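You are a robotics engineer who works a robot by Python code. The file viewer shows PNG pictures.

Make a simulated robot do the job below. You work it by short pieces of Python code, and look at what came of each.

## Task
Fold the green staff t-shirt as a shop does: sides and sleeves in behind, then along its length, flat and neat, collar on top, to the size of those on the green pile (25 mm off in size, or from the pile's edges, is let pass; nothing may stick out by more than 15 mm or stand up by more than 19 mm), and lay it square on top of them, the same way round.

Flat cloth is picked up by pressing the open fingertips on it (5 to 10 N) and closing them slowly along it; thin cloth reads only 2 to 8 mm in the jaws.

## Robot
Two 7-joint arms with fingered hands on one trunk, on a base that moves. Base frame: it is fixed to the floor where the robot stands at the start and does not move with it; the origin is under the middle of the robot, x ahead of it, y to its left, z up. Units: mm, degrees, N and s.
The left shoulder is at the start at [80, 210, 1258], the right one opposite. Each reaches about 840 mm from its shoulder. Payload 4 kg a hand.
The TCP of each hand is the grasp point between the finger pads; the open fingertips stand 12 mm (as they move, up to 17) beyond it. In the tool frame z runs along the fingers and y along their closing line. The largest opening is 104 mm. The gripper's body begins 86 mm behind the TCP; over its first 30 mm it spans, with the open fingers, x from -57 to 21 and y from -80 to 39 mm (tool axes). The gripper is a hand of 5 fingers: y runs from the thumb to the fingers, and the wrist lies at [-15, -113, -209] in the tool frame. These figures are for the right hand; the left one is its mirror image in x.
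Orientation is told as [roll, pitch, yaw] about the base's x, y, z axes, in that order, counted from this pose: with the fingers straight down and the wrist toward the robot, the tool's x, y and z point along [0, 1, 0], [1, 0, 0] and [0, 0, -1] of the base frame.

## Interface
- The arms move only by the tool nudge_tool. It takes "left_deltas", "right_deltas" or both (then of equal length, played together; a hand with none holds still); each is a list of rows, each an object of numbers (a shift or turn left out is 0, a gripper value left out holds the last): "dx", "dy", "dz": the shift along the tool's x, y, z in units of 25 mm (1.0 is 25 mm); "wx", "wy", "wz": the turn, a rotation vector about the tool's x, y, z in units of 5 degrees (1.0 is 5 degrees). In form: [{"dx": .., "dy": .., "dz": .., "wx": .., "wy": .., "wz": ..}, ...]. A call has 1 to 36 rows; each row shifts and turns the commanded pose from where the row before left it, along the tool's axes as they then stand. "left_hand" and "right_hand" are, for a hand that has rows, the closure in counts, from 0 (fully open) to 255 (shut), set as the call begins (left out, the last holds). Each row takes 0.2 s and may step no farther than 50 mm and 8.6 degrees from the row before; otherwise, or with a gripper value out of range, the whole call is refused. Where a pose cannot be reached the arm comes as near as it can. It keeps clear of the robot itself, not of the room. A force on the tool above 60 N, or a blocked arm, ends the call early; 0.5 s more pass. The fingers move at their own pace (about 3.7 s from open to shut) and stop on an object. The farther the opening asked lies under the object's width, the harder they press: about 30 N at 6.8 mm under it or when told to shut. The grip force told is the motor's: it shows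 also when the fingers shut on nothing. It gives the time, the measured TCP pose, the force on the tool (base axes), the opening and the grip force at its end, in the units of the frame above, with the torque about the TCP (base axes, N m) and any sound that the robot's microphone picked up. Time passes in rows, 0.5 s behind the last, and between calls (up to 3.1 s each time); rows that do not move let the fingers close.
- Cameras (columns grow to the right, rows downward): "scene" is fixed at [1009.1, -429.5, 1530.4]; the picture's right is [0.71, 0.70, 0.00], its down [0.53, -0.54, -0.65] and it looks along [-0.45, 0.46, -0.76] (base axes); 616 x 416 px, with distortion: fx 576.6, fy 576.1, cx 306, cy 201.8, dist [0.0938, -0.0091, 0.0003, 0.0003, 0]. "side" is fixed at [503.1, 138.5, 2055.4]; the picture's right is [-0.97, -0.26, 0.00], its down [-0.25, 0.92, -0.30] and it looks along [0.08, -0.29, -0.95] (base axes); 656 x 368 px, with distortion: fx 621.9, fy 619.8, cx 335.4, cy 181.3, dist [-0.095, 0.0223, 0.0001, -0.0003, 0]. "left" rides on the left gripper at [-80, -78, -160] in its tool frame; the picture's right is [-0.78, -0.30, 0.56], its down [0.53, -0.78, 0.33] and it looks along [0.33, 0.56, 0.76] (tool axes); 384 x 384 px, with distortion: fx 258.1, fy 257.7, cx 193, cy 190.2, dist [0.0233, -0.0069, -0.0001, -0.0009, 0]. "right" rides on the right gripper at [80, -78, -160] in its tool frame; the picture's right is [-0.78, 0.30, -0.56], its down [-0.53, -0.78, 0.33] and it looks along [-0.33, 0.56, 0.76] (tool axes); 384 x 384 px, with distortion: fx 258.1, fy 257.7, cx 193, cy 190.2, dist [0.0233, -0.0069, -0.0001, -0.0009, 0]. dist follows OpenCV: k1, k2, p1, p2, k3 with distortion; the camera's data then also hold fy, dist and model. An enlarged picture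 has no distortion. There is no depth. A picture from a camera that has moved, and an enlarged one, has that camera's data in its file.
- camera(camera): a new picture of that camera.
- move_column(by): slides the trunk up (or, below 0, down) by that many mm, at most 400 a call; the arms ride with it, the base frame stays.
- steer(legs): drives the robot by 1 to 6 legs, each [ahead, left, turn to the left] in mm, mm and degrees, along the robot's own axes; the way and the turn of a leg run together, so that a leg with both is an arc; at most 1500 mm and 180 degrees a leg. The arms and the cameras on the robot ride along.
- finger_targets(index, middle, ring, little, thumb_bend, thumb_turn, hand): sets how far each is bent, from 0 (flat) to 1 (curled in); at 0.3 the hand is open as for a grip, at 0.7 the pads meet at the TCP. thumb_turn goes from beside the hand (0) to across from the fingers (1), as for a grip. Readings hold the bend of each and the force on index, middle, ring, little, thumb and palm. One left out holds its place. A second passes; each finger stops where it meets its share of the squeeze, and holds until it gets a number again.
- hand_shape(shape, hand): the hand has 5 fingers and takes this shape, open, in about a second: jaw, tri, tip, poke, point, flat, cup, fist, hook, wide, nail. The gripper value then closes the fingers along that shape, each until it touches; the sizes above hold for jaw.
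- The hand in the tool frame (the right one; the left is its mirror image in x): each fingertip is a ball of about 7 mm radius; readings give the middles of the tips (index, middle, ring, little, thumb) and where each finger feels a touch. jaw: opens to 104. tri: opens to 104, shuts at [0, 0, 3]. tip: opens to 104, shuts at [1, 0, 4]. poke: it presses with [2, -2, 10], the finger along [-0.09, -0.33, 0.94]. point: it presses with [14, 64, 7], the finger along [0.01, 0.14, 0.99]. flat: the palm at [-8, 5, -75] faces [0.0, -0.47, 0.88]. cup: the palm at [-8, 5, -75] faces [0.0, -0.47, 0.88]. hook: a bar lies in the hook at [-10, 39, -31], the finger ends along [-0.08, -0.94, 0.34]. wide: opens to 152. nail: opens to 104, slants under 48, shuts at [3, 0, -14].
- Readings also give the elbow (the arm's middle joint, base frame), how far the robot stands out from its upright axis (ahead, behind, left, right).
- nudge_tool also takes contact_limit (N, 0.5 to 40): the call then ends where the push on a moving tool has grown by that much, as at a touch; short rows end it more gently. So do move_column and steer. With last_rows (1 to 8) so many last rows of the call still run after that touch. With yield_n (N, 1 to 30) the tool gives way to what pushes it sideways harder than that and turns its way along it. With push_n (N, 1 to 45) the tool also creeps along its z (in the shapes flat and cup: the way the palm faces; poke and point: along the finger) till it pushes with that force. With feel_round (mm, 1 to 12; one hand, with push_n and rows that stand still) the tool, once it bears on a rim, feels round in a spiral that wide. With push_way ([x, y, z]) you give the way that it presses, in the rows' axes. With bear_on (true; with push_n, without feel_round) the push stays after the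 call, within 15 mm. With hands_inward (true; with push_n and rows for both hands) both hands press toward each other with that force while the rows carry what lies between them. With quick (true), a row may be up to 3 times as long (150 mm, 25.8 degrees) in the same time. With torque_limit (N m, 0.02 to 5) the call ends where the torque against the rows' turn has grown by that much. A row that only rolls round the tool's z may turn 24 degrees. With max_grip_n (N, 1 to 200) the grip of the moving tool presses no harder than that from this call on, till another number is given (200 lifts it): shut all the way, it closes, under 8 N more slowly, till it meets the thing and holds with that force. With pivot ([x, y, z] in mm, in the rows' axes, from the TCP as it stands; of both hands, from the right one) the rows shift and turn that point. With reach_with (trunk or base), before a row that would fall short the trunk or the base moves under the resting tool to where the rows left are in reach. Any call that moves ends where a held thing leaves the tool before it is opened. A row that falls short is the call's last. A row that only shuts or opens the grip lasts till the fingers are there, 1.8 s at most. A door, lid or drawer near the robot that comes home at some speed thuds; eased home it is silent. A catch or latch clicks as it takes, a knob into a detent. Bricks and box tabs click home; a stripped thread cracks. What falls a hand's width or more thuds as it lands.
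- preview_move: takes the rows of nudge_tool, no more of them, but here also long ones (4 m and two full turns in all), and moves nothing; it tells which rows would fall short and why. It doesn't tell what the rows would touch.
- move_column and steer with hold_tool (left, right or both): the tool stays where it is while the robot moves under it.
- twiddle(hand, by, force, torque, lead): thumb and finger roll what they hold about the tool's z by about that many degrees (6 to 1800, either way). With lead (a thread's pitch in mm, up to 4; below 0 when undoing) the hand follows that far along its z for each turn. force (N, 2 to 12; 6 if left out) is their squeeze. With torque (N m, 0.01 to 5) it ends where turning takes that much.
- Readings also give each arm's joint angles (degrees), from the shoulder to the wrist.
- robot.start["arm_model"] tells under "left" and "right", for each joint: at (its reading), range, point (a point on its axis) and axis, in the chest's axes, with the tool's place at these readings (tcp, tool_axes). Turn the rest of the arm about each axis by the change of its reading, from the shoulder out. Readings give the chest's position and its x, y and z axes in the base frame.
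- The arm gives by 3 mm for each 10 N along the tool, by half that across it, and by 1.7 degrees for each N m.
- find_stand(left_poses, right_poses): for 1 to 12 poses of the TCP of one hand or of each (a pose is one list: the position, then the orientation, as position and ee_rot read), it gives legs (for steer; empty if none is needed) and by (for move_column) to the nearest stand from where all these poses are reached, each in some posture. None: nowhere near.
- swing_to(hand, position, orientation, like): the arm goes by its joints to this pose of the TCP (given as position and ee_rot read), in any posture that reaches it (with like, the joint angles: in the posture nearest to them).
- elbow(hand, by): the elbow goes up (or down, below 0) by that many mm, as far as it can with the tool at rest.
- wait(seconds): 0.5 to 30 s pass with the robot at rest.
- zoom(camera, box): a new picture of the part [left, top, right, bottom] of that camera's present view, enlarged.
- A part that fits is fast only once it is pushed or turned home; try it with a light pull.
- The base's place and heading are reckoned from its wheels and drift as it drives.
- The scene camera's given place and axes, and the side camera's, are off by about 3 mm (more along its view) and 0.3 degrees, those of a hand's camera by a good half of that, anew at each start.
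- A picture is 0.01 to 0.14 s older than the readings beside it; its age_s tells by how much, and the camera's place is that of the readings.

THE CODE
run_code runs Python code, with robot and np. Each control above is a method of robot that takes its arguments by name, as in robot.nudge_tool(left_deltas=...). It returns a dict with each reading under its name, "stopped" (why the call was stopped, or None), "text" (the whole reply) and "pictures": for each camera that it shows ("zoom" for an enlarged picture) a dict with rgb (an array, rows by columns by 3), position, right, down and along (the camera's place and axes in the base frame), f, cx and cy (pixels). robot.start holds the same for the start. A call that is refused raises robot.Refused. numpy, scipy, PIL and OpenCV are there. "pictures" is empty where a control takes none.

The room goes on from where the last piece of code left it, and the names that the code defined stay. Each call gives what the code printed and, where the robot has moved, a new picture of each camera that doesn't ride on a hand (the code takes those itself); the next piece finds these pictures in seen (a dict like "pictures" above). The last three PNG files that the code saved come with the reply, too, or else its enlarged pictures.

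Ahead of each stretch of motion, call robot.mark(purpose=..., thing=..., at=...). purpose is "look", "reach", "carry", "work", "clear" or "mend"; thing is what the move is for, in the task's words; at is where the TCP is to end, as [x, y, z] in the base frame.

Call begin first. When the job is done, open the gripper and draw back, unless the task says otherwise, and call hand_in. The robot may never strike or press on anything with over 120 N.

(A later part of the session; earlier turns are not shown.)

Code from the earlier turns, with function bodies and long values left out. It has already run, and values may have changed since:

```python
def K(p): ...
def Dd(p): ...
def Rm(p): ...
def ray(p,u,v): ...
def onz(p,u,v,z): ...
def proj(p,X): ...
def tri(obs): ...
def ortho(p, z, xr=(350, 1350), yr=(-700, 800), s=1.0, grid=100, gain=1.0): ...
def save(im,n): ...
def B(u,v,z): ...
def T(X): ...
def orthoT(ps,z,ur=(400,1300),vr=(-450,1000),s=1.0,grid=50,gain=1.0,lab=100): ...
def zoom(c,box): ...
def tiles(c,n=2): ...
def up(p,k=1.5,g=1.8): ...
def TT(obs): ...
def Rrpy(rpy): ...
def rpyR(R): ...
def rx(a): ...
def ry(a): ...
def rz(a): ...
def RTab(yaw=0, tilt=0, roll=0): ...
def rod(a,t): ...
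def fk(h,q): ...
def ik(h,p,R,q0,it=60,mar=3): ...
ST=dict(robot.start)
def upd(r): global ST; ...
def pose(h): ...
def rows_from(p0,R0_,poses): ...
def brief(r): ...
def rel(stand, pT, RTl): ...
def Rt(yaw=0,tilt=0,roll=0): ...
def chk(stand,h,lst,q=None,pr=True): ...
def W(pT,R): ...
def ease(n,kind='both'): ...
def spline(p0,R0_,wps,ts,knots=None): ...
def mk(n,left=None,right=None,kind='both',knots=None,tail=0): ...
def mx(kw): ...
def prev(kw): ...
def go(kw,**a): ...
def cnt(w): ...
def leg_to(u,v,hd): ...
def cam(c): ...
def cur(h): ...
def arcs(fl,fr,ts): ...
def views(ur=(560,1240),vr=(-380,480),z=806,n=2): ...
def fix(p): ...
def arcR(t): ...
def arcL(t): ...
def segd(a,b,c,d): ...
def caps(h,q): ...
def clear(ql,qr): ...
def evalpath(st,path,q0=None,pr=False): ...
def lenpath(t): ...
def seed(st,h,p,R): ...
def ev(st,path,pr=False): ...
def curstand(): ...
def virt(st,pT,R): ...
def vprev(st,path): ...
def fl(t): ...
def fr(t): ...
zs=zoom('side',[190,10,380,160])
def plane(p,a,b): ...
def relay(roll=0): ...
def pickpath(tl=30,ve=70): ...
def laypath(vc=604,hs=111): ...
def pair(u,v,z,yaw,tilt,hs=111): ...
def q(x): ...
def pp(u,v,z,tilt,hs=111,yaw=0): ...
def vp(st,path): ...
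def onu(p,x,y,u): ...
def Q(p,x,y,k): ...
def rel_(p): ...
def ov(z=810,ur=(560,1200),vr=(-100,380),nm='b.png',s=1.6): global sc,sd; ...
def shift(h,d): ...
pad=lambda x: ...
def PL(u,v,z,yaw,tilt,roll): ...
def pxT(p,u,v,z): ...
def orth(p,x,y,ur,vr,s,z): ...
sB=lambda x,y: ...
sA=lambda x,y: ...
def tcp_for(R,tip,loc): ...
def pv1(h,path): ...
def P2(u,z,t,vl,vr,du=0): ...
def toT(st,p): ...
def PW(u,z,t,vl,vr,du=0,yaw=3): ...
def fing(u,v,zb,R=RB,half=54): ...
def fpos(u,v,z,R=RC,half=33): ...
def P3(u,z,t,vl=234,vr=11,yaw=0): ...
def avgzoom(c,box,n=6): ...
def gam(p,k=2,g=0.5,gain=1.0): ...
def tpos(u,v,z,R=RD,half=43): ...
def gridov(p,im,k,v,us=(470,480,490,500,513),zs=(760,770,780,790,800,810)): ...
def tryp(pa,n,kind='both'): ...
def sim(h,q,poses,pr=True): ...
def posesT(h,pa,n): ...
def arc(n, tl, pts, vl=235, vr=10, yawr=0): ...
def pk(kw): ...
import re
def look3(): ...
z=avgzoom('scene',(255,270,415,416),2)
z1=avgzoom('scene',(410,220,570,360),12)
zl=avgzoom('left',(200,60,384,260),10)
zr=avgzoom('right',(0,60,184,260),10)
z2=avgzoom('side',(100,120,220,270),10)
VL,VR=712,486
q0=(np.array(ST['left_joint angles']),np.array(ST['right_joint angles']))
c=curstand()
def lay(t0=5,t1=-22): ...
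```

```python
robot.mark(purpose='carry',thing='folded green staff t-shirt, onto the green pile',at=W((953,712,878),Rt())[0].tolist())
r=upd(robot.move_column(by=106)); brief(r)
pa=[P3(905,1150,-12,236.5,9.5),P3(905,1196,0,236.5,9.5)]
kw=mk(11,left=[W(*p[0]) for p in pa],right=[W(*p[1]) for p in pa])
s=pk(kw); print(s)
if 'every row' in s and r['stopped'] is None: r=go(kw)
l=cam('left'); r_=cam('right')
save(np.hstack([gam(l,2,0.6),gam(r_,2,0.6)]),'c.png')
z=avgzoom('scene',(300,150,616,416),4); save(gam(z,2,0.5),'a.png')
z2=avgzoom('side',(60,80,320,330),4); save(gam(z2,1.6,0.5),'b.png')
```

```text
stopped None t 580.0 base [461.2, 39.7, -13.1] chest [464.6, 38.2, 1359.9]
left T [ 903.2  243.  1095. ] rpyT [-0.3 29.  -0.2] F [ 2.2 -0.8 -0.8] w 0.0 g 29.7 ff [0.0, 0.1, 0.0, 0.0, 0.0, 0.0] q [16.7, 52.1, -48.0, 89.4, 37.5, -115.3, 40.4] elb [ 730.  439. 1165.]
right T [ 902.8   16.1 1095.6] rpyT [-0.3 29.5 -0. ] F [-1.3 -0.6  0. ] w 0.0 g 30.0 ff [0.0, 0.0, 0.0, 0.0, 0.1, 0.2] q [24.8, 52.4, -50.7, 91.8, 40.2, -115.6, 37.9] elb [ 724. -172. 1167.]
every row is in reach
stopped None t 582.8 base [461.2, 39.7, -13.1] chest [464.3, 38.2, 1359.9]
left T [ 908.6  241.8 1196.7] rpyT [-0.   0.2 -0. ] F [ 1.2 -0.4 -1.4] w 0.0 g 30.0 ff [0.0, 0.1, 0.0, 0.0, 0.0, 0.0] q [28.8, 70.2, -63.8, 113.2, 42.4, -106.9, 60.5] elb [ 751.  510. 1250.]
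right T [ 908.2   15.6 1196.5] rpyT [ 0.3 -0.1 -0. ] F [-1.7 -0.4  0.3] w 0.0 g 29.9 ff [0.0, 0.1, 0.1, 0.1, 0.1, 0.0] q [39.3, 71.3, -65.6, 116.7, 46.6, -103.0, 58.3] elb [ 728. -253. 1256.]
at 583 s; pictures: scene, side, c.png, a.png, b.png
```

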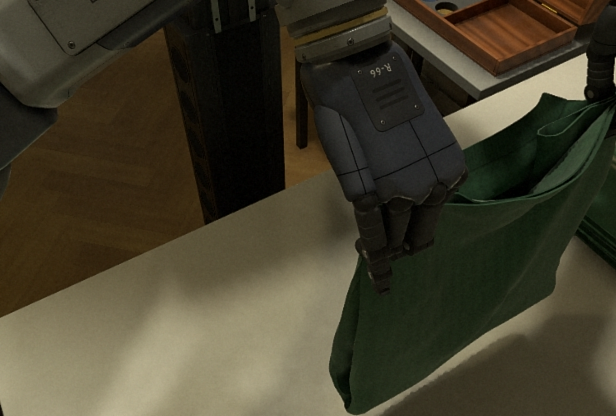

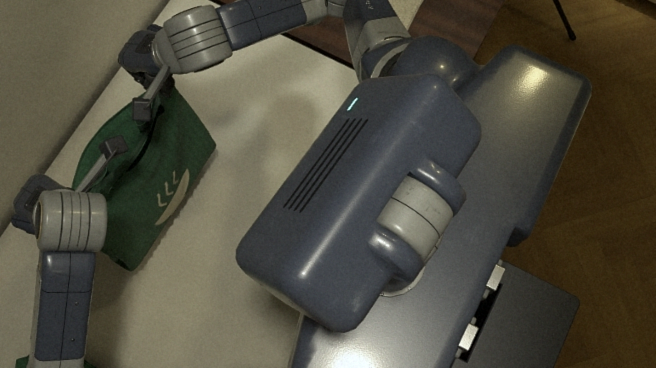

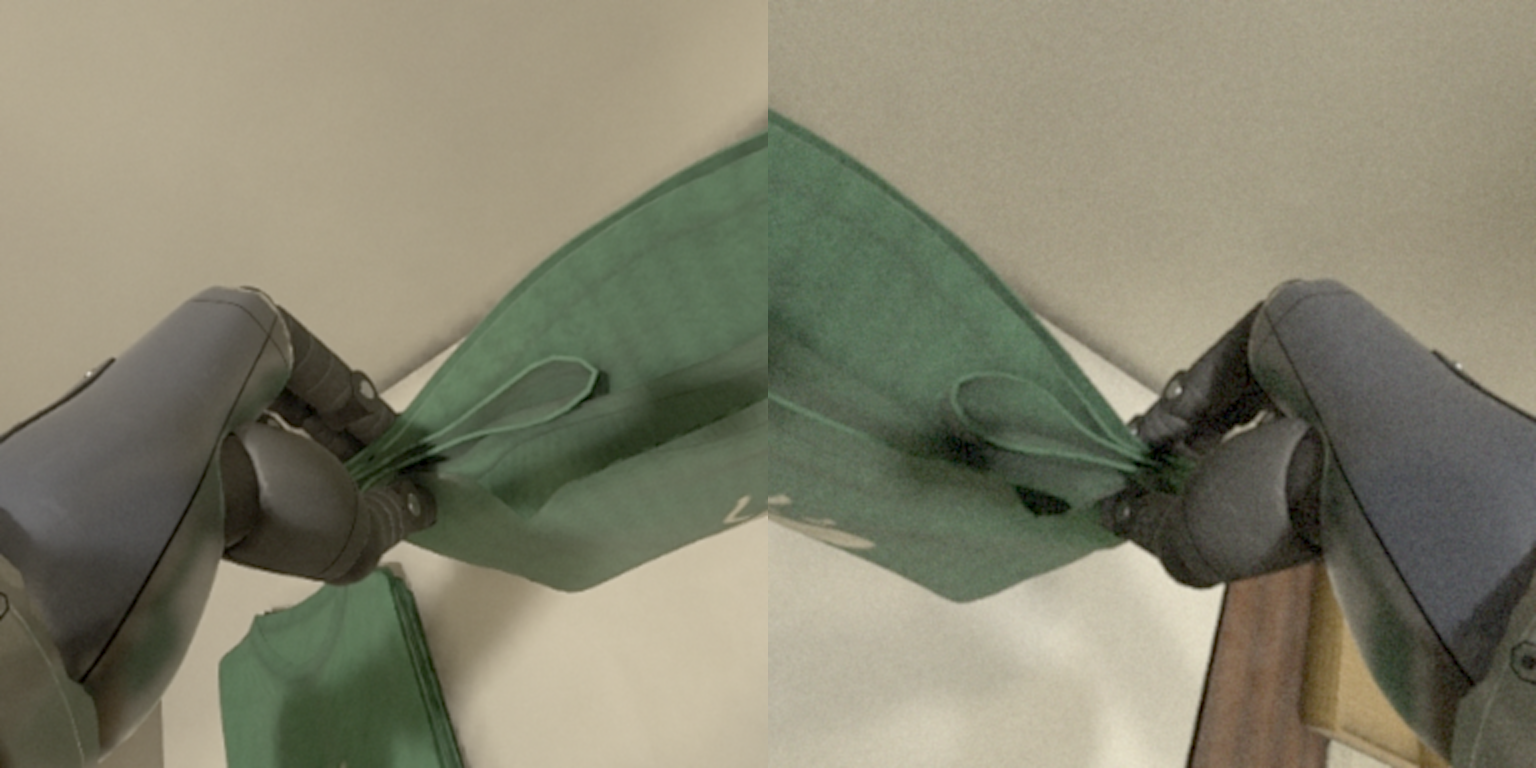

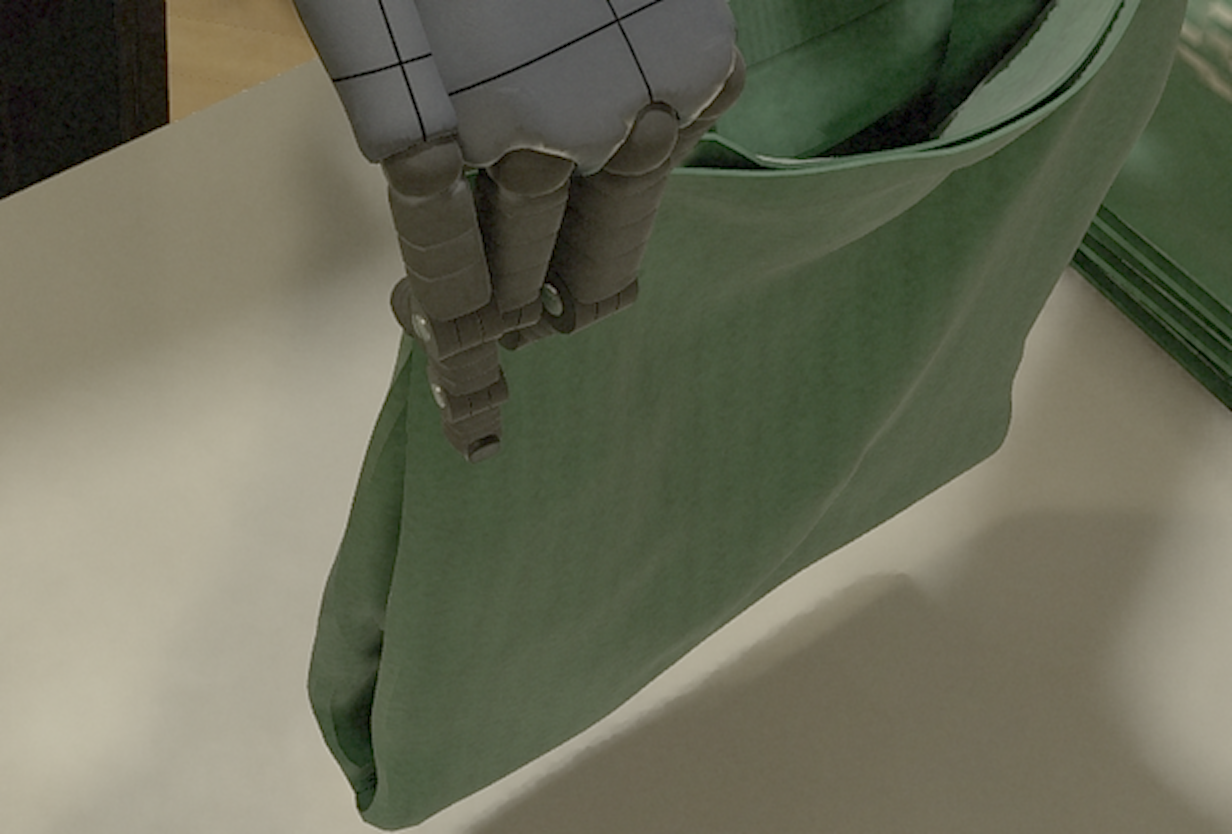

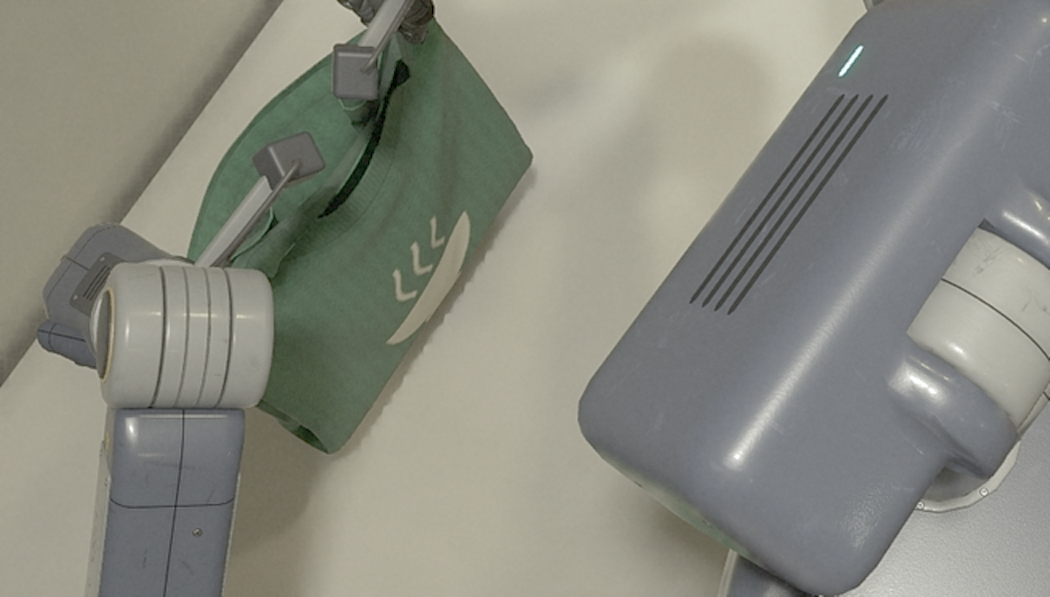

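```python
print(curstand(), cur('left')[0].round(1), cur('right')[0].round(1))
# bottom corners: scene rays cut with the plane u = const, and triangulated with the side camera
def onu(p,x,y,u):
    a=T(onz(p,x,y,800)); b=T(onz(p,x,y,1000)); t=(u-a[0])/(b[0]-a[0]); return np.round(a+t*(b-a))
for nm,(x,y) in dict(right_bottom=(385,828),left_bottom=(1000,450),mid_bottom=(790,578),right_bulge=(310,690)).items():
    print(nm,[onu(z,(x+.5)/2-.5,(y+.5)/2-.5,u).tolist() for u in (880,895,910)])
print(TT([Q(z,312,690,2),Q(z2,532,157,1.6)]))
print(TT([Q(z,385,828,2),Q(z2,528,165,1.6)]))
print(TT([Q(z,1000,450,2),Q(z2,328,452,1.6)]))
```

```text
(np.float64(435.9332715766527), np.float64(141.0343942858828), 0.5, 1359.9) [ 905.6  235.8 1196.7] [ 905.2    9.6 1196.5]
right_bottom [[880.0, 17.0, 790.0], [895.0, 2.0, 845.0], [910.0, -13.0, 900.0]]
left_bottom [[880.0, 382.0, 766.0], [895.0, 340.0, 823.0], [910.0, 298.0, 879.0]]
mid_bottom [[880.0, 242.0, 776.0], [895.0, 210.0, 832.0], [910.0, 179.0, 888.0]]
right_bulge [[880.0, -27.0, 971.0], [895.0, -38.0, 1013.0], [910.0, -49.0, 1054.0]]
(array([866.5, -14.5, 931.7]), [0.7, 0.7])
(array([895.4, -12.7, 869.1]), [10.4, 10.4])
(array([903.4, 280.4, 888. ]), [13.7, 13.7])
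at 583 s; pictures: none, as the robot has not moved
```

```python
def PP(u,v,z,yaw,t,hs=113):
    d=np.array([-np.sin(np.radians(yaw)),np.cos(np.radians(yaw)),0])*hs; c=np.array([u,v,z],float); R=Rt(yaw,t)
    return ((c+d,R),(c-d,R))
c=curstand()
def full(st,t0=4,t1=-22,u0=642):
    Rr=rz(st[2]-c[2]); m=(cur('left')[0]+cur('right')[0])/2
    m2=Rr@(m-np.array([c[0],c[1],0]))+np.array([st[0],st[1],0])
    way=[PP((m2[0]+u0)/2+20,(m2[1]+599)/2+30,1196,st[2]/2,t0/2),PP(u0+25,595,1192,1,t0),PP(u0,599,1175,0,t0),PP(u0,599,1140,0,t0),PP(705,599,1095,0,t0-4),PP(830,599,990,0,(t0+t1)/2),PP(900,599,925,0,t1),PP(953,599,878,0,t1),PP(995,599,885,0,t1+4)]
    return m2,way
for st in [(400,325,15,c[3]),(390,325,12,c[3]),(410,325,18,c[3]),(420,325,20,c[3]),(410,325,12,c[3]),(380,325,15,c[3])]:
    m2,way=full(st)
    print(st,m2.round(),re.sub(r'; (no clear|with reach|the last|another)[^|]*','',vp(st,way))[:300])
```

```text
(400, 325, 15, 1359.9) [ 859.  425. 1197.] left hand would fall short: row 9 (row 9: joint 4 at its end (1 is at the shoulder); short by 12.0 mm and 1.0 degrees
(390, 325, 12, 1359.9) [ 854.  401. 1197.] left hand would fall short: row 9 (row 9: joint 4 at its end (1 is at the shoulder); short by 11.0 mm and 1.0 degrees
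(410, 325, 18, 1359.9) [ 863.  449. 1197.] left hand would fall short: row 9 (row 9: joint 4 at its end (1 is at the shoulder); short by 13.0 mm and 1.0 degrees
(420, 325, 20, 1359.9) [ 869.  464. 1197.] left hand would fall short: row 9 (row 9: joint 4 at its end (1 is at the shoulder); short by 12.0 mm and 1.0 degrees
(410, 325, 12, 1359.9) [ 874.  401. 1197.] every row is in reach
(380, 325, 15, 1359.9) [ 839.  425. 1197.] left hand would fall short: row 8, 9 (row 8: joint 4 at its end (1 is at the shoulder); short by 4.0 mm and 0.0 degrees
at 583 s; pictures: scene, side
```

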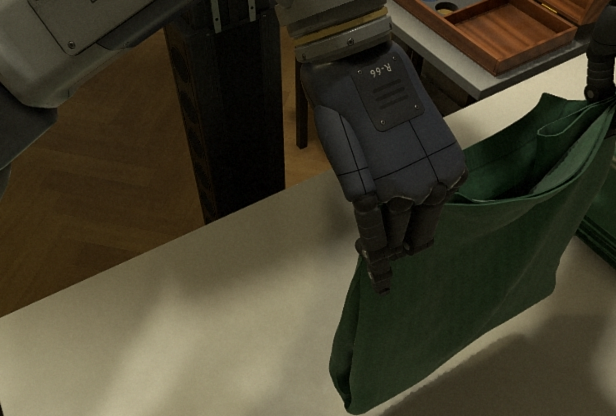

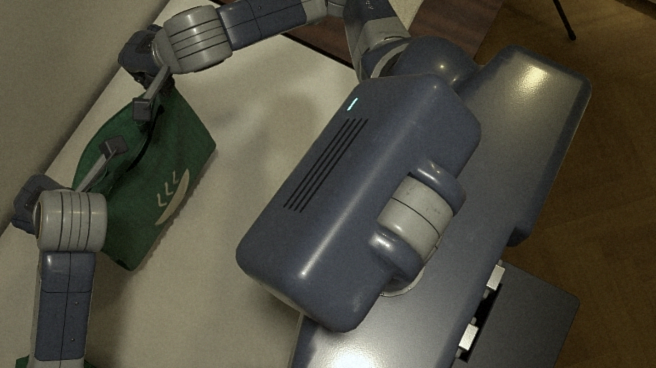

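```python
lg=leg_to(406,322,12); print(lg)
robot.mark(purpose='carry',thing='folded green staff t-shirt, onto the green pile',at=W((953,712,878),Rt())[0].tolist())
r=upd(robot.steer(legs=[lg],contact_limit=25)); brief(r); print(curstand(),r['stands out'])
pl=cam('left'); pr=cam('right'); sc=tiles('scene',2); sd=tiles('side',2)
save(np.hstack([gam(pl,2,0.6),gam(pr,2,0.6)]),'c.png')
save(np.hstack([orthoT([fix(pl)],850,ur=(600,1260),vr=(350,1000),s=1.15,gain=1.5),orthoT([fix(pr)],800,ur=(600,1260),vr=(-450,200),s=1.15,gain=1.3)]),'a.png')
```

```text
[-10.071094900637377, 183.45653849769465, 11.5]
stopped None t 587.3 base [473.4, 227.6, -1.4] chest [477.5, 225.7, 1359.9]
left T [ 848.7  519.  1196.6] rpyT [ 0.   0.2 11.6] F [ 1.7 -0.4  0.2] w 0.0 g 29.6 ff [0.1, 0.0, 0.1, 0.1, 0.0, 0.0] q [28.8, 70.1, -63.8, 113.2, 42.4, -106.9, 60.5] elb [ 640.  748. 1250.]
right T [ 893.8  297.3 1196.6] rpyT [ 0.2 -0.1 11.6] F [-1.2 -0.2 -1.2] w 0.0 g 29.9 ff [0.0, 0.0, 0.0, 0.1, 0.0, 0.0] q [39.3, 71.3, -65.5, 116.7, 46.6, -103.1, 58.3] elb [ 772.   -3. 1256.]
(np.float64(403.6079927317343), np.float64(326.53460007444323), 12.2, 1359.9) [520.0, 270.0, 440.0, 480.0]
at 588 s; pictures: scene, side, c.png, a.png
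```

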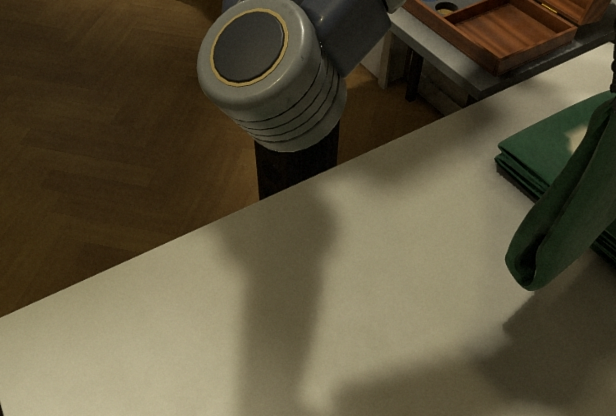

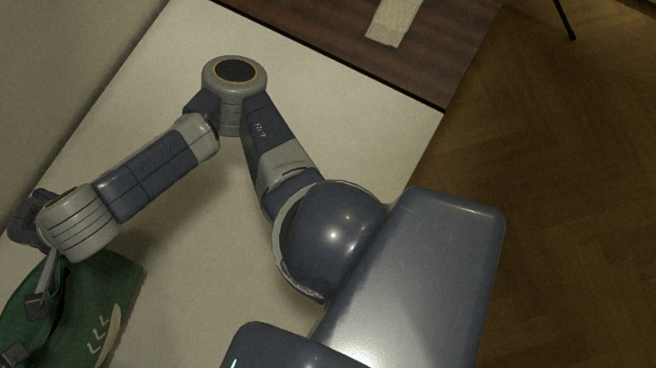

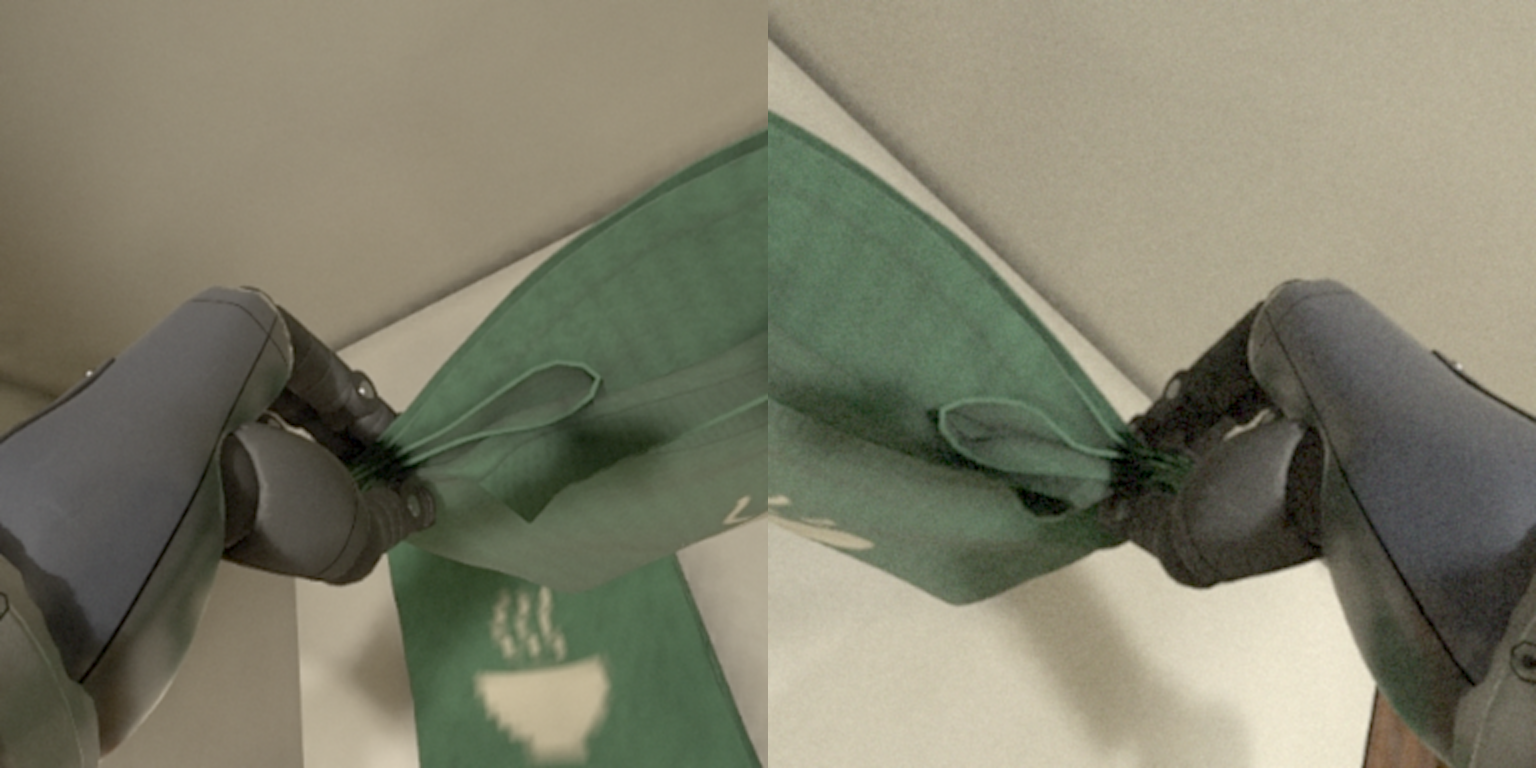

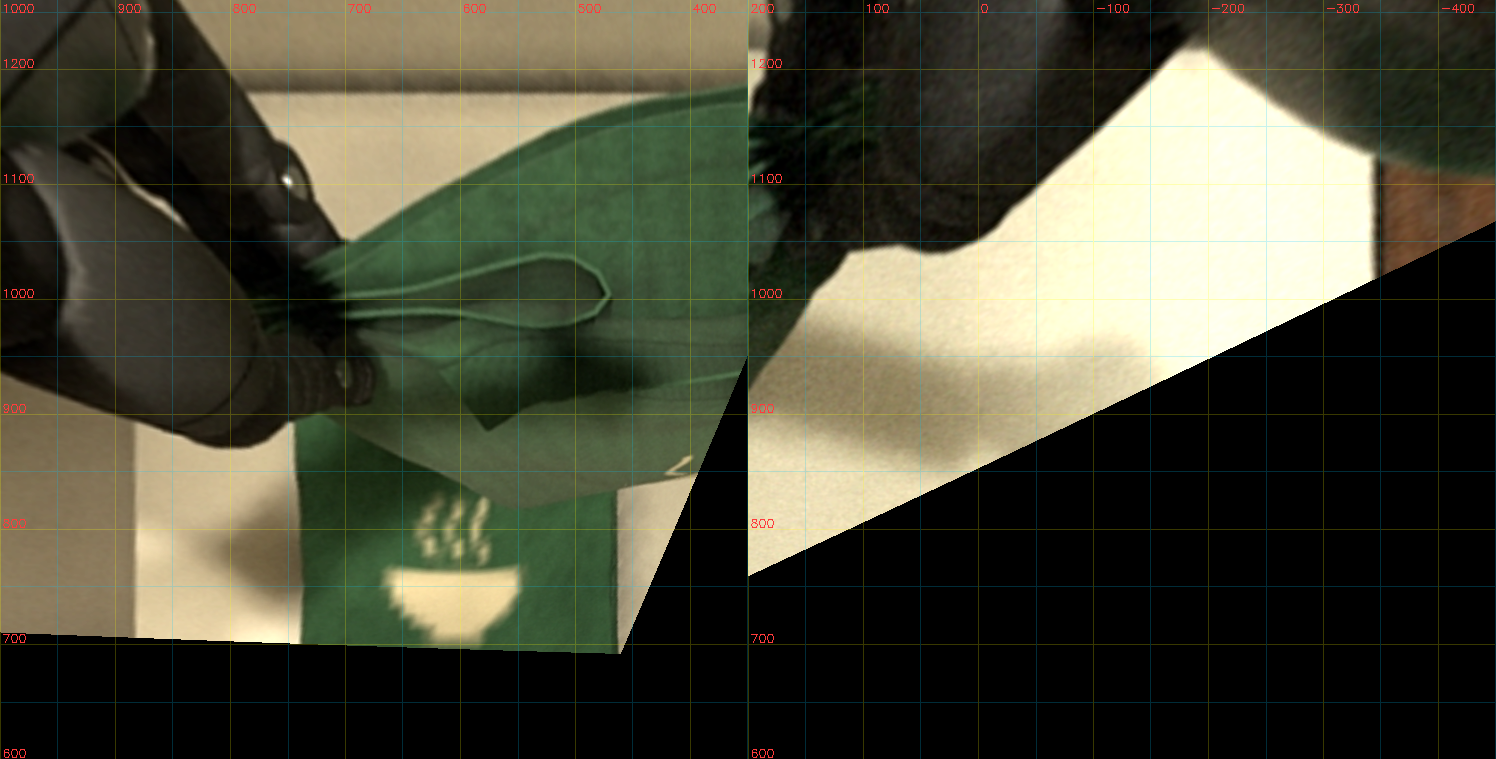

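```python
for p,pts_ in ((pl,[(345,347),(450,298),(585,232)]),(pr,[(2,38),(200,228),(385,398)])):
    print([np.round(T(onz(fix(p),(x+.5)/2-.5,(y+.5)/2-.5,800))).tolist() for x,y in pts_])
save(np.hstack([orthoT([fix(pl)],800,ur=(1150,1260),vr=(350,900),s=1.4,gain=1.5,grid=10,lab=50),orthoT([fix(pr)],800,ur=(1150,1260),vr=(100,650),s=1.4,gain=1.3,grid=10,lab=50)]),'a.png')
save(orthoT(sc,850,ur=(600,900),vr=(400,800),s=2.5,gain=2.2,grid=25,lab=50),'b.png')
```

```text
[[1219.0, 803.0, 800.0], [1213.0, 619.0, 800.0], [1211.0, 431.0, 800.0]]
[[1218.0, 793.0, 800.0], [1215.0, 510.0, 800.0], [1222.0, 187.0, 800.0]]
at 588 s; pictures: a.png, b.png
```

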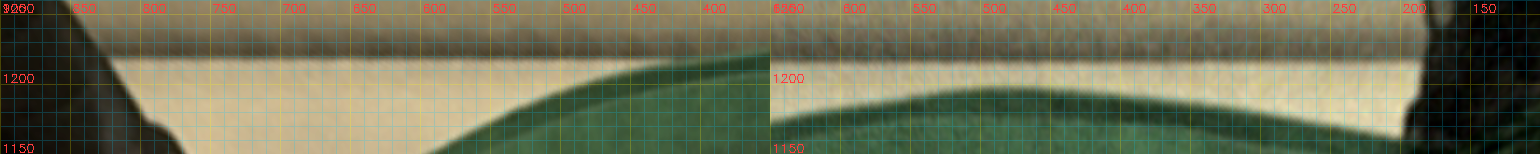

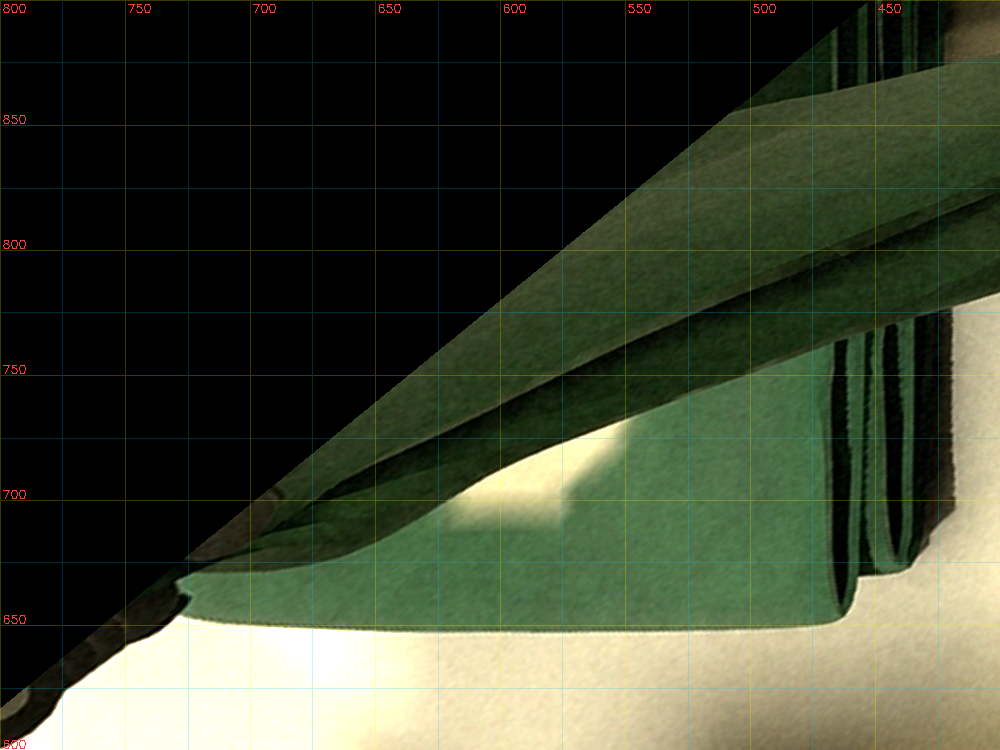

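```python
OFF=np.array([11.,6.,0.])
m=(cur('left')[0]+cur('right')[0])/2; print(m)
way=[PP(765,520,1197,6,2),PP(670,590,1192,1,4),PP(640,597,1172,0,4)]
kw=mk(22,left=[W(*p[0]) for p in way],right=[W(*p[1]) for p in way],tail=2)
s=pk(kw); print(s); mx(kw)
rest=[PP(640,597,1140,0,4),PP(705,597,1095,0,0),PP(830,597,990,0,-9),PP(900,597,925,0,-22),PP(953,597,878,0,-22)]
print(vp(curstand(),way+rest)[:400])
```

```text
[ 860.2042189   402.15094509 1196.6       ]
every row is in reach
left_deltas 24 max mm 19.0 max deg 0.9
right_deltas 24 max mm 20.6 max deg 0.9
every row is in reach
at 591 s; pictures: scene, side
```

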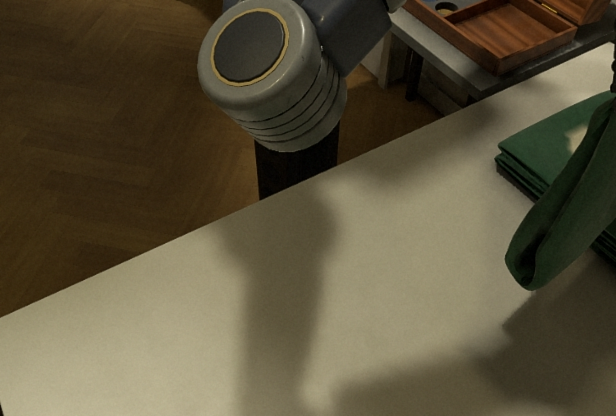

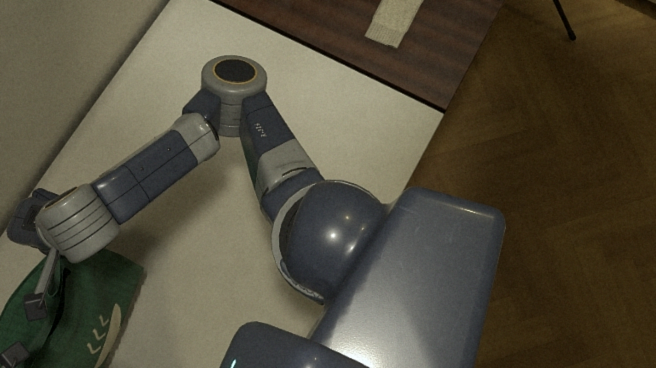

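```python
robot.mark(purpose='carry',thing='folded green staff t-shirt, onto the green pile',at=W((953,710,878),Rt())[0].tolist())
r=go(kw)
def lookp():
    global pl,pr,zs
    pl=cam('left'); pr=cam('right')
    save(np.hstack([gam(pl,2,0.6),gam(pr,2,0.6)]),'c.png')
    zs=avgzoom('scene',(456,40,616,240),4); save(gam(zs,2,0.5),'a.png')
lookp()
save(np.hstack([orthoT([fix(pl)],850,ur=(560,1060),vr=(400,820),s=1.7,gain=1.5),orthoT([fix(pr)],850,ur=(560,1060),vr=(400,820),s=1.7,gain=1.3)]),'b.png')
```

```text
stopped None t 596.7 base [473.4, 227.4, -1.4] chest [475.5, 226.7, 1360.2]
left T [ 649.9  714.7 1172.2] rpyT [-0.1 -4.   0.2] F [ 1.6  1.1 -0.7] w 0.0 g 29.6 ff [0.0, 0.0, 0.1, 0.1, 0.1, 0.0] q [104.4, 43.5, -56.8, 134.9, 71.6, -100.3, -4.6] elb [ 338.  722. 1135.]
right T [ 651.3  488.6 1172.3] rpyT [ 0.3 -4.1 -0.1] F [-1.3 -0.1  0.7] w 0.0 g 30.0 ff [0.1, 0.1, 0.0, 0.0, 0.0, 0.0] q [-27.5, 107.4, -100.7, 105.9, 79.0, -108.1, 141.5] elb [ 762.  308. 1454.]
at 597 s; pictures: scene, side, c.png, a.png, b.png
```

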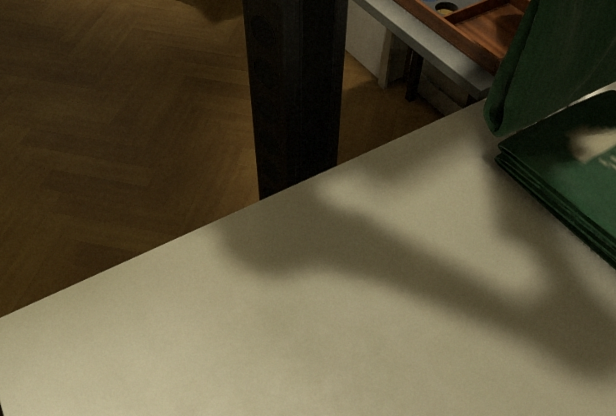

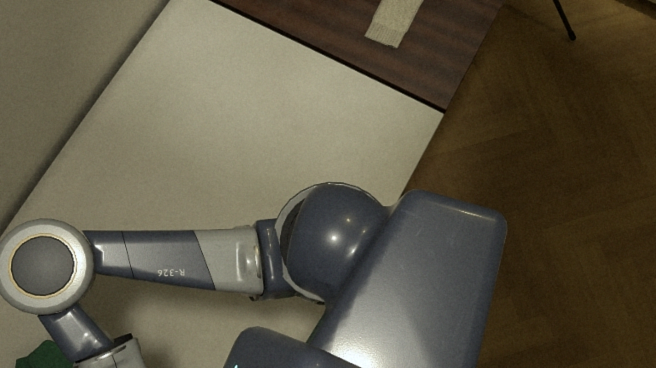

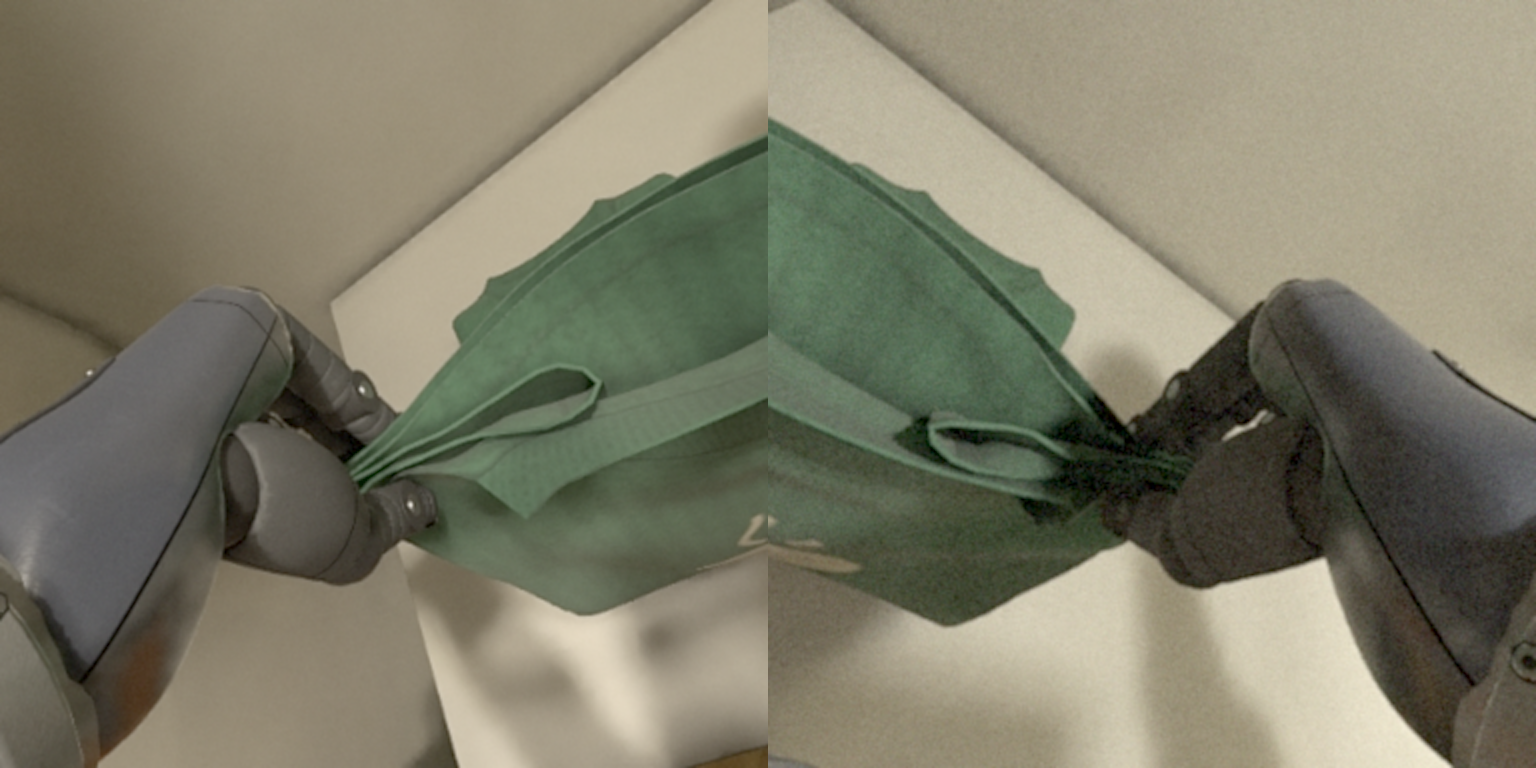

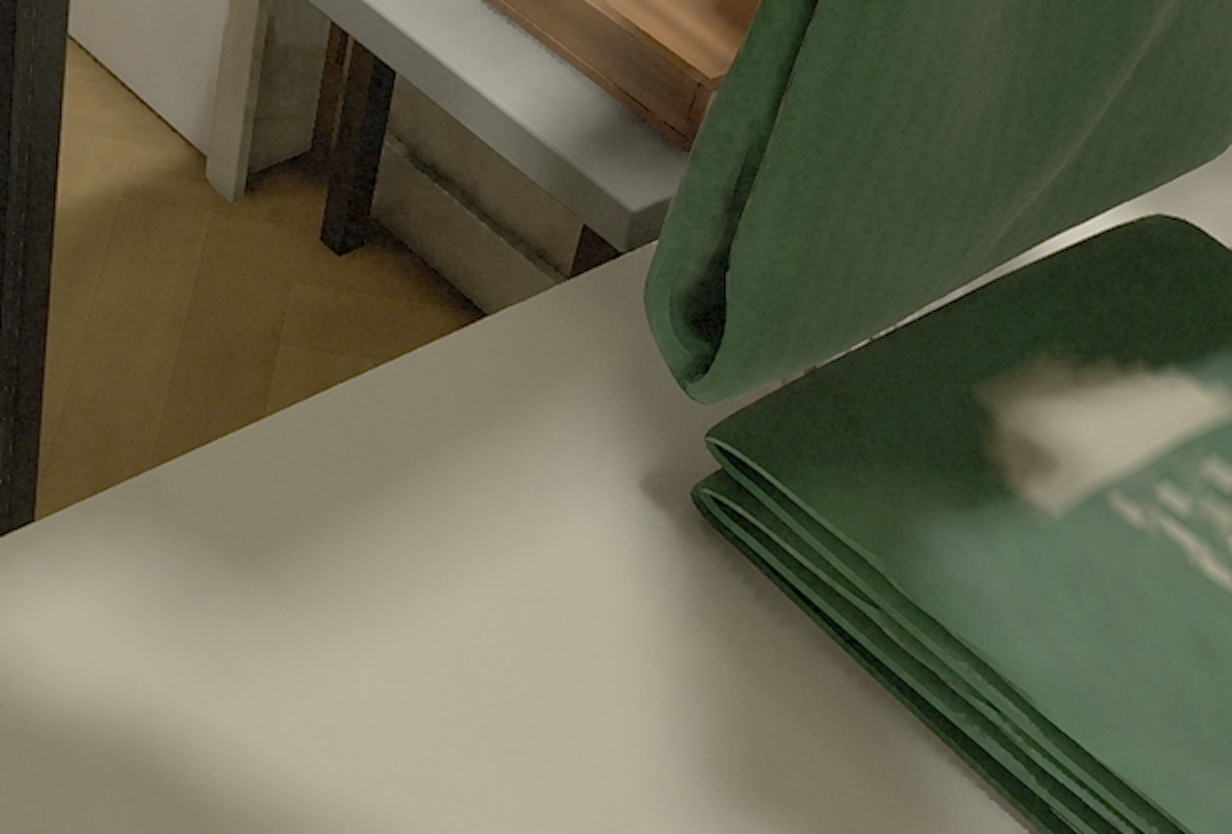

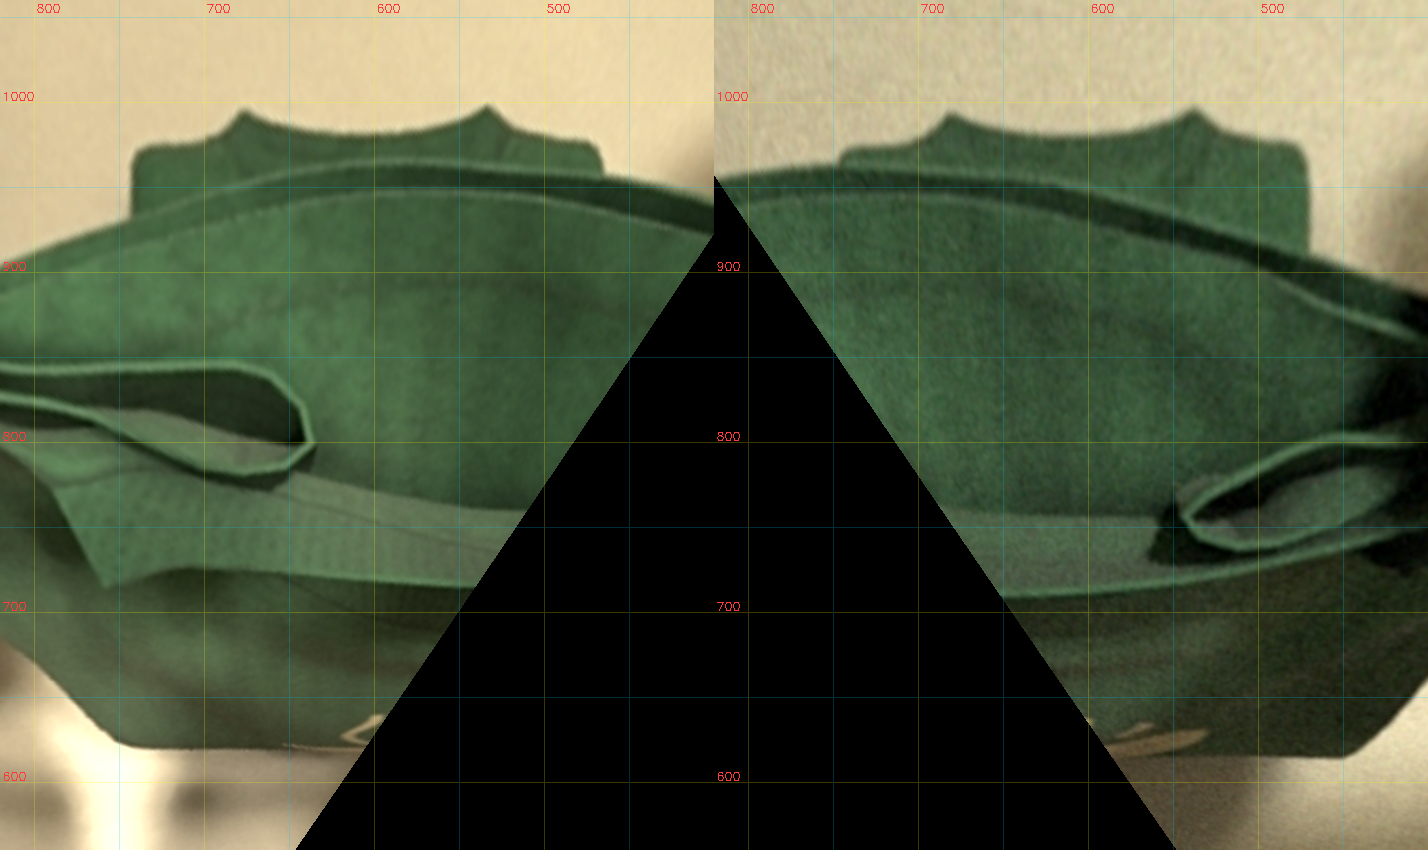

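```python
for nm,(x,y) in dict(right_tip=(700,403),mid_tip=(900,320),left=(1228,150),bulge=(645,290)).items():
    print(nm,[onu(zs,(x+.5)/2-.5,(y+.5)/2-.5,u).tolist() for u in (615,630,640,650,660)])
print('pile corner',[np.round(T(onz(zs,(706+.5)/2-.5,(440+.5)/2-.5,zz))).tolist() for zz in (835,842,850)])
way=[PP(630,601,1158,0,4),PP(632,602,1141,0,4),PP(685,602,1116,0,1),PP(750,602,1058,0,-4),PP(830,602,985,0,-12)]
kw=mk(26,left=[W(*p[0]) for p in way],right=[W(*p[1]) for p in way])
print(pk(kw))
print(vp(curstand(),way+[PP(900,602,922,0,-22),PP(950,602,880,0,-22)])[:400])
```

```text
right_tip [[615.0, 510.0, 815.0], [630.0, 487.0, 838.0], [640.0, 473.0, 853.0], [650.0, 458.0, 868.0], [660.0, 443.0, 884.0]]
mid_tip [[615.0, 635.0, 803.0], [630.0, 609.0, 826.0], [640.0, 591.0, 842.0], [650.0, 574.0, 858.0], [660.0, 556.0, 873.0]]
left [[615.0, 853.0, 809.0], [630.0, 820.0, 832.0], [640.0, 798.0, 847.0], [650.0, 776.0, 863.0], [660.0, 754.0, 878.0]]
bulge [[615.0, 450.0, 904.0], [630.0, 430.0, 924.0], [640.0, 416.0, 938.0], [650.0, 403.0, 951.0], [660.0, 389.0, 965.0]]
pile corner [[646.0, 476.0, 835.0], [650.0, 470.0, 842.0], [655.0, 462.0, 850.0]]
every row is in reach
every row is in reach
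at 597 s; pictures: scene, side
```

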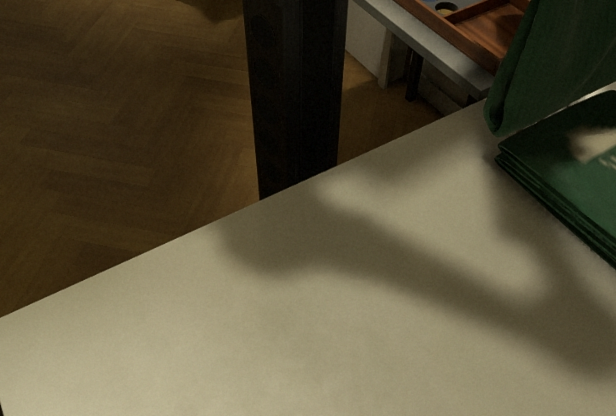

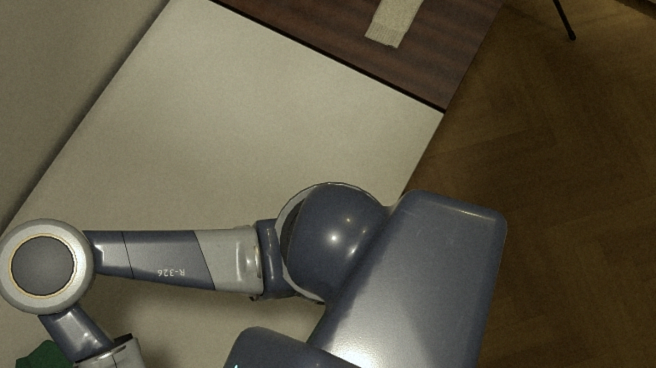

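```python
way=[PP(631,601,1158,0,4),PP(634,602,1143,0,4),PP(688,602,1124,0,1),PP(755,602,1068,0,-4),PP(832,602,995,0,-13)]
kw=mk(26,left=[W(*p[0]) for p in way],right=[W(*p[1]) for p in way])
s=pk(kw); print(s)
if 'every row' in s:
    robot.mark(purpose='carry',thing='folded green staff t-shirt, laid on the green pile',at=W((953,715,878),Rt())[0].tolist())
    r=go(kw)
    lookp()
    save(np.hstack([orthoT([fix(pl)],860,ur=(600,1100),vr=(400,820),s=1.7,gain=1.5),orthoT([fix(pr)],860,ur=(600,1100),vr=(400,820),s=1.7,gain=1.3)]),'b.png')
```

```text
every row is in reach
stopped None t 602.8 base [473.4, 227.4, -1.4] chest [477.5, 226.1, 1360.3]
left T [844.5 721.  994.9] rpyT [ 0.2 13.  -0.2] F [1.4 0.5 0.1] w 0.0 g 29.6 ff [0.1, 0.0, 0.0, 0.0, 0.0, 0.0] q [56.9, 41.4, -62.7, 87.7, 38.1, -81.7, -2.0] elb [ 494.  737. 1129.]
right T [843.3 494.9 994.7] rpyT [-0.4 13.2 -0.1] F [-2.1  0.2  0.5] w 0.0 g 30.5 ff [0.0, 0.0, 0.1, 0.1, 0.0, 0.0] q [-5.4, 88.5, -116.9, 78.3, 68.4, -68.1, 105.9] elb [ 822.  214. 1361.]
at 603 s; pictures: scene, side, c.png, a.png, b.png
```

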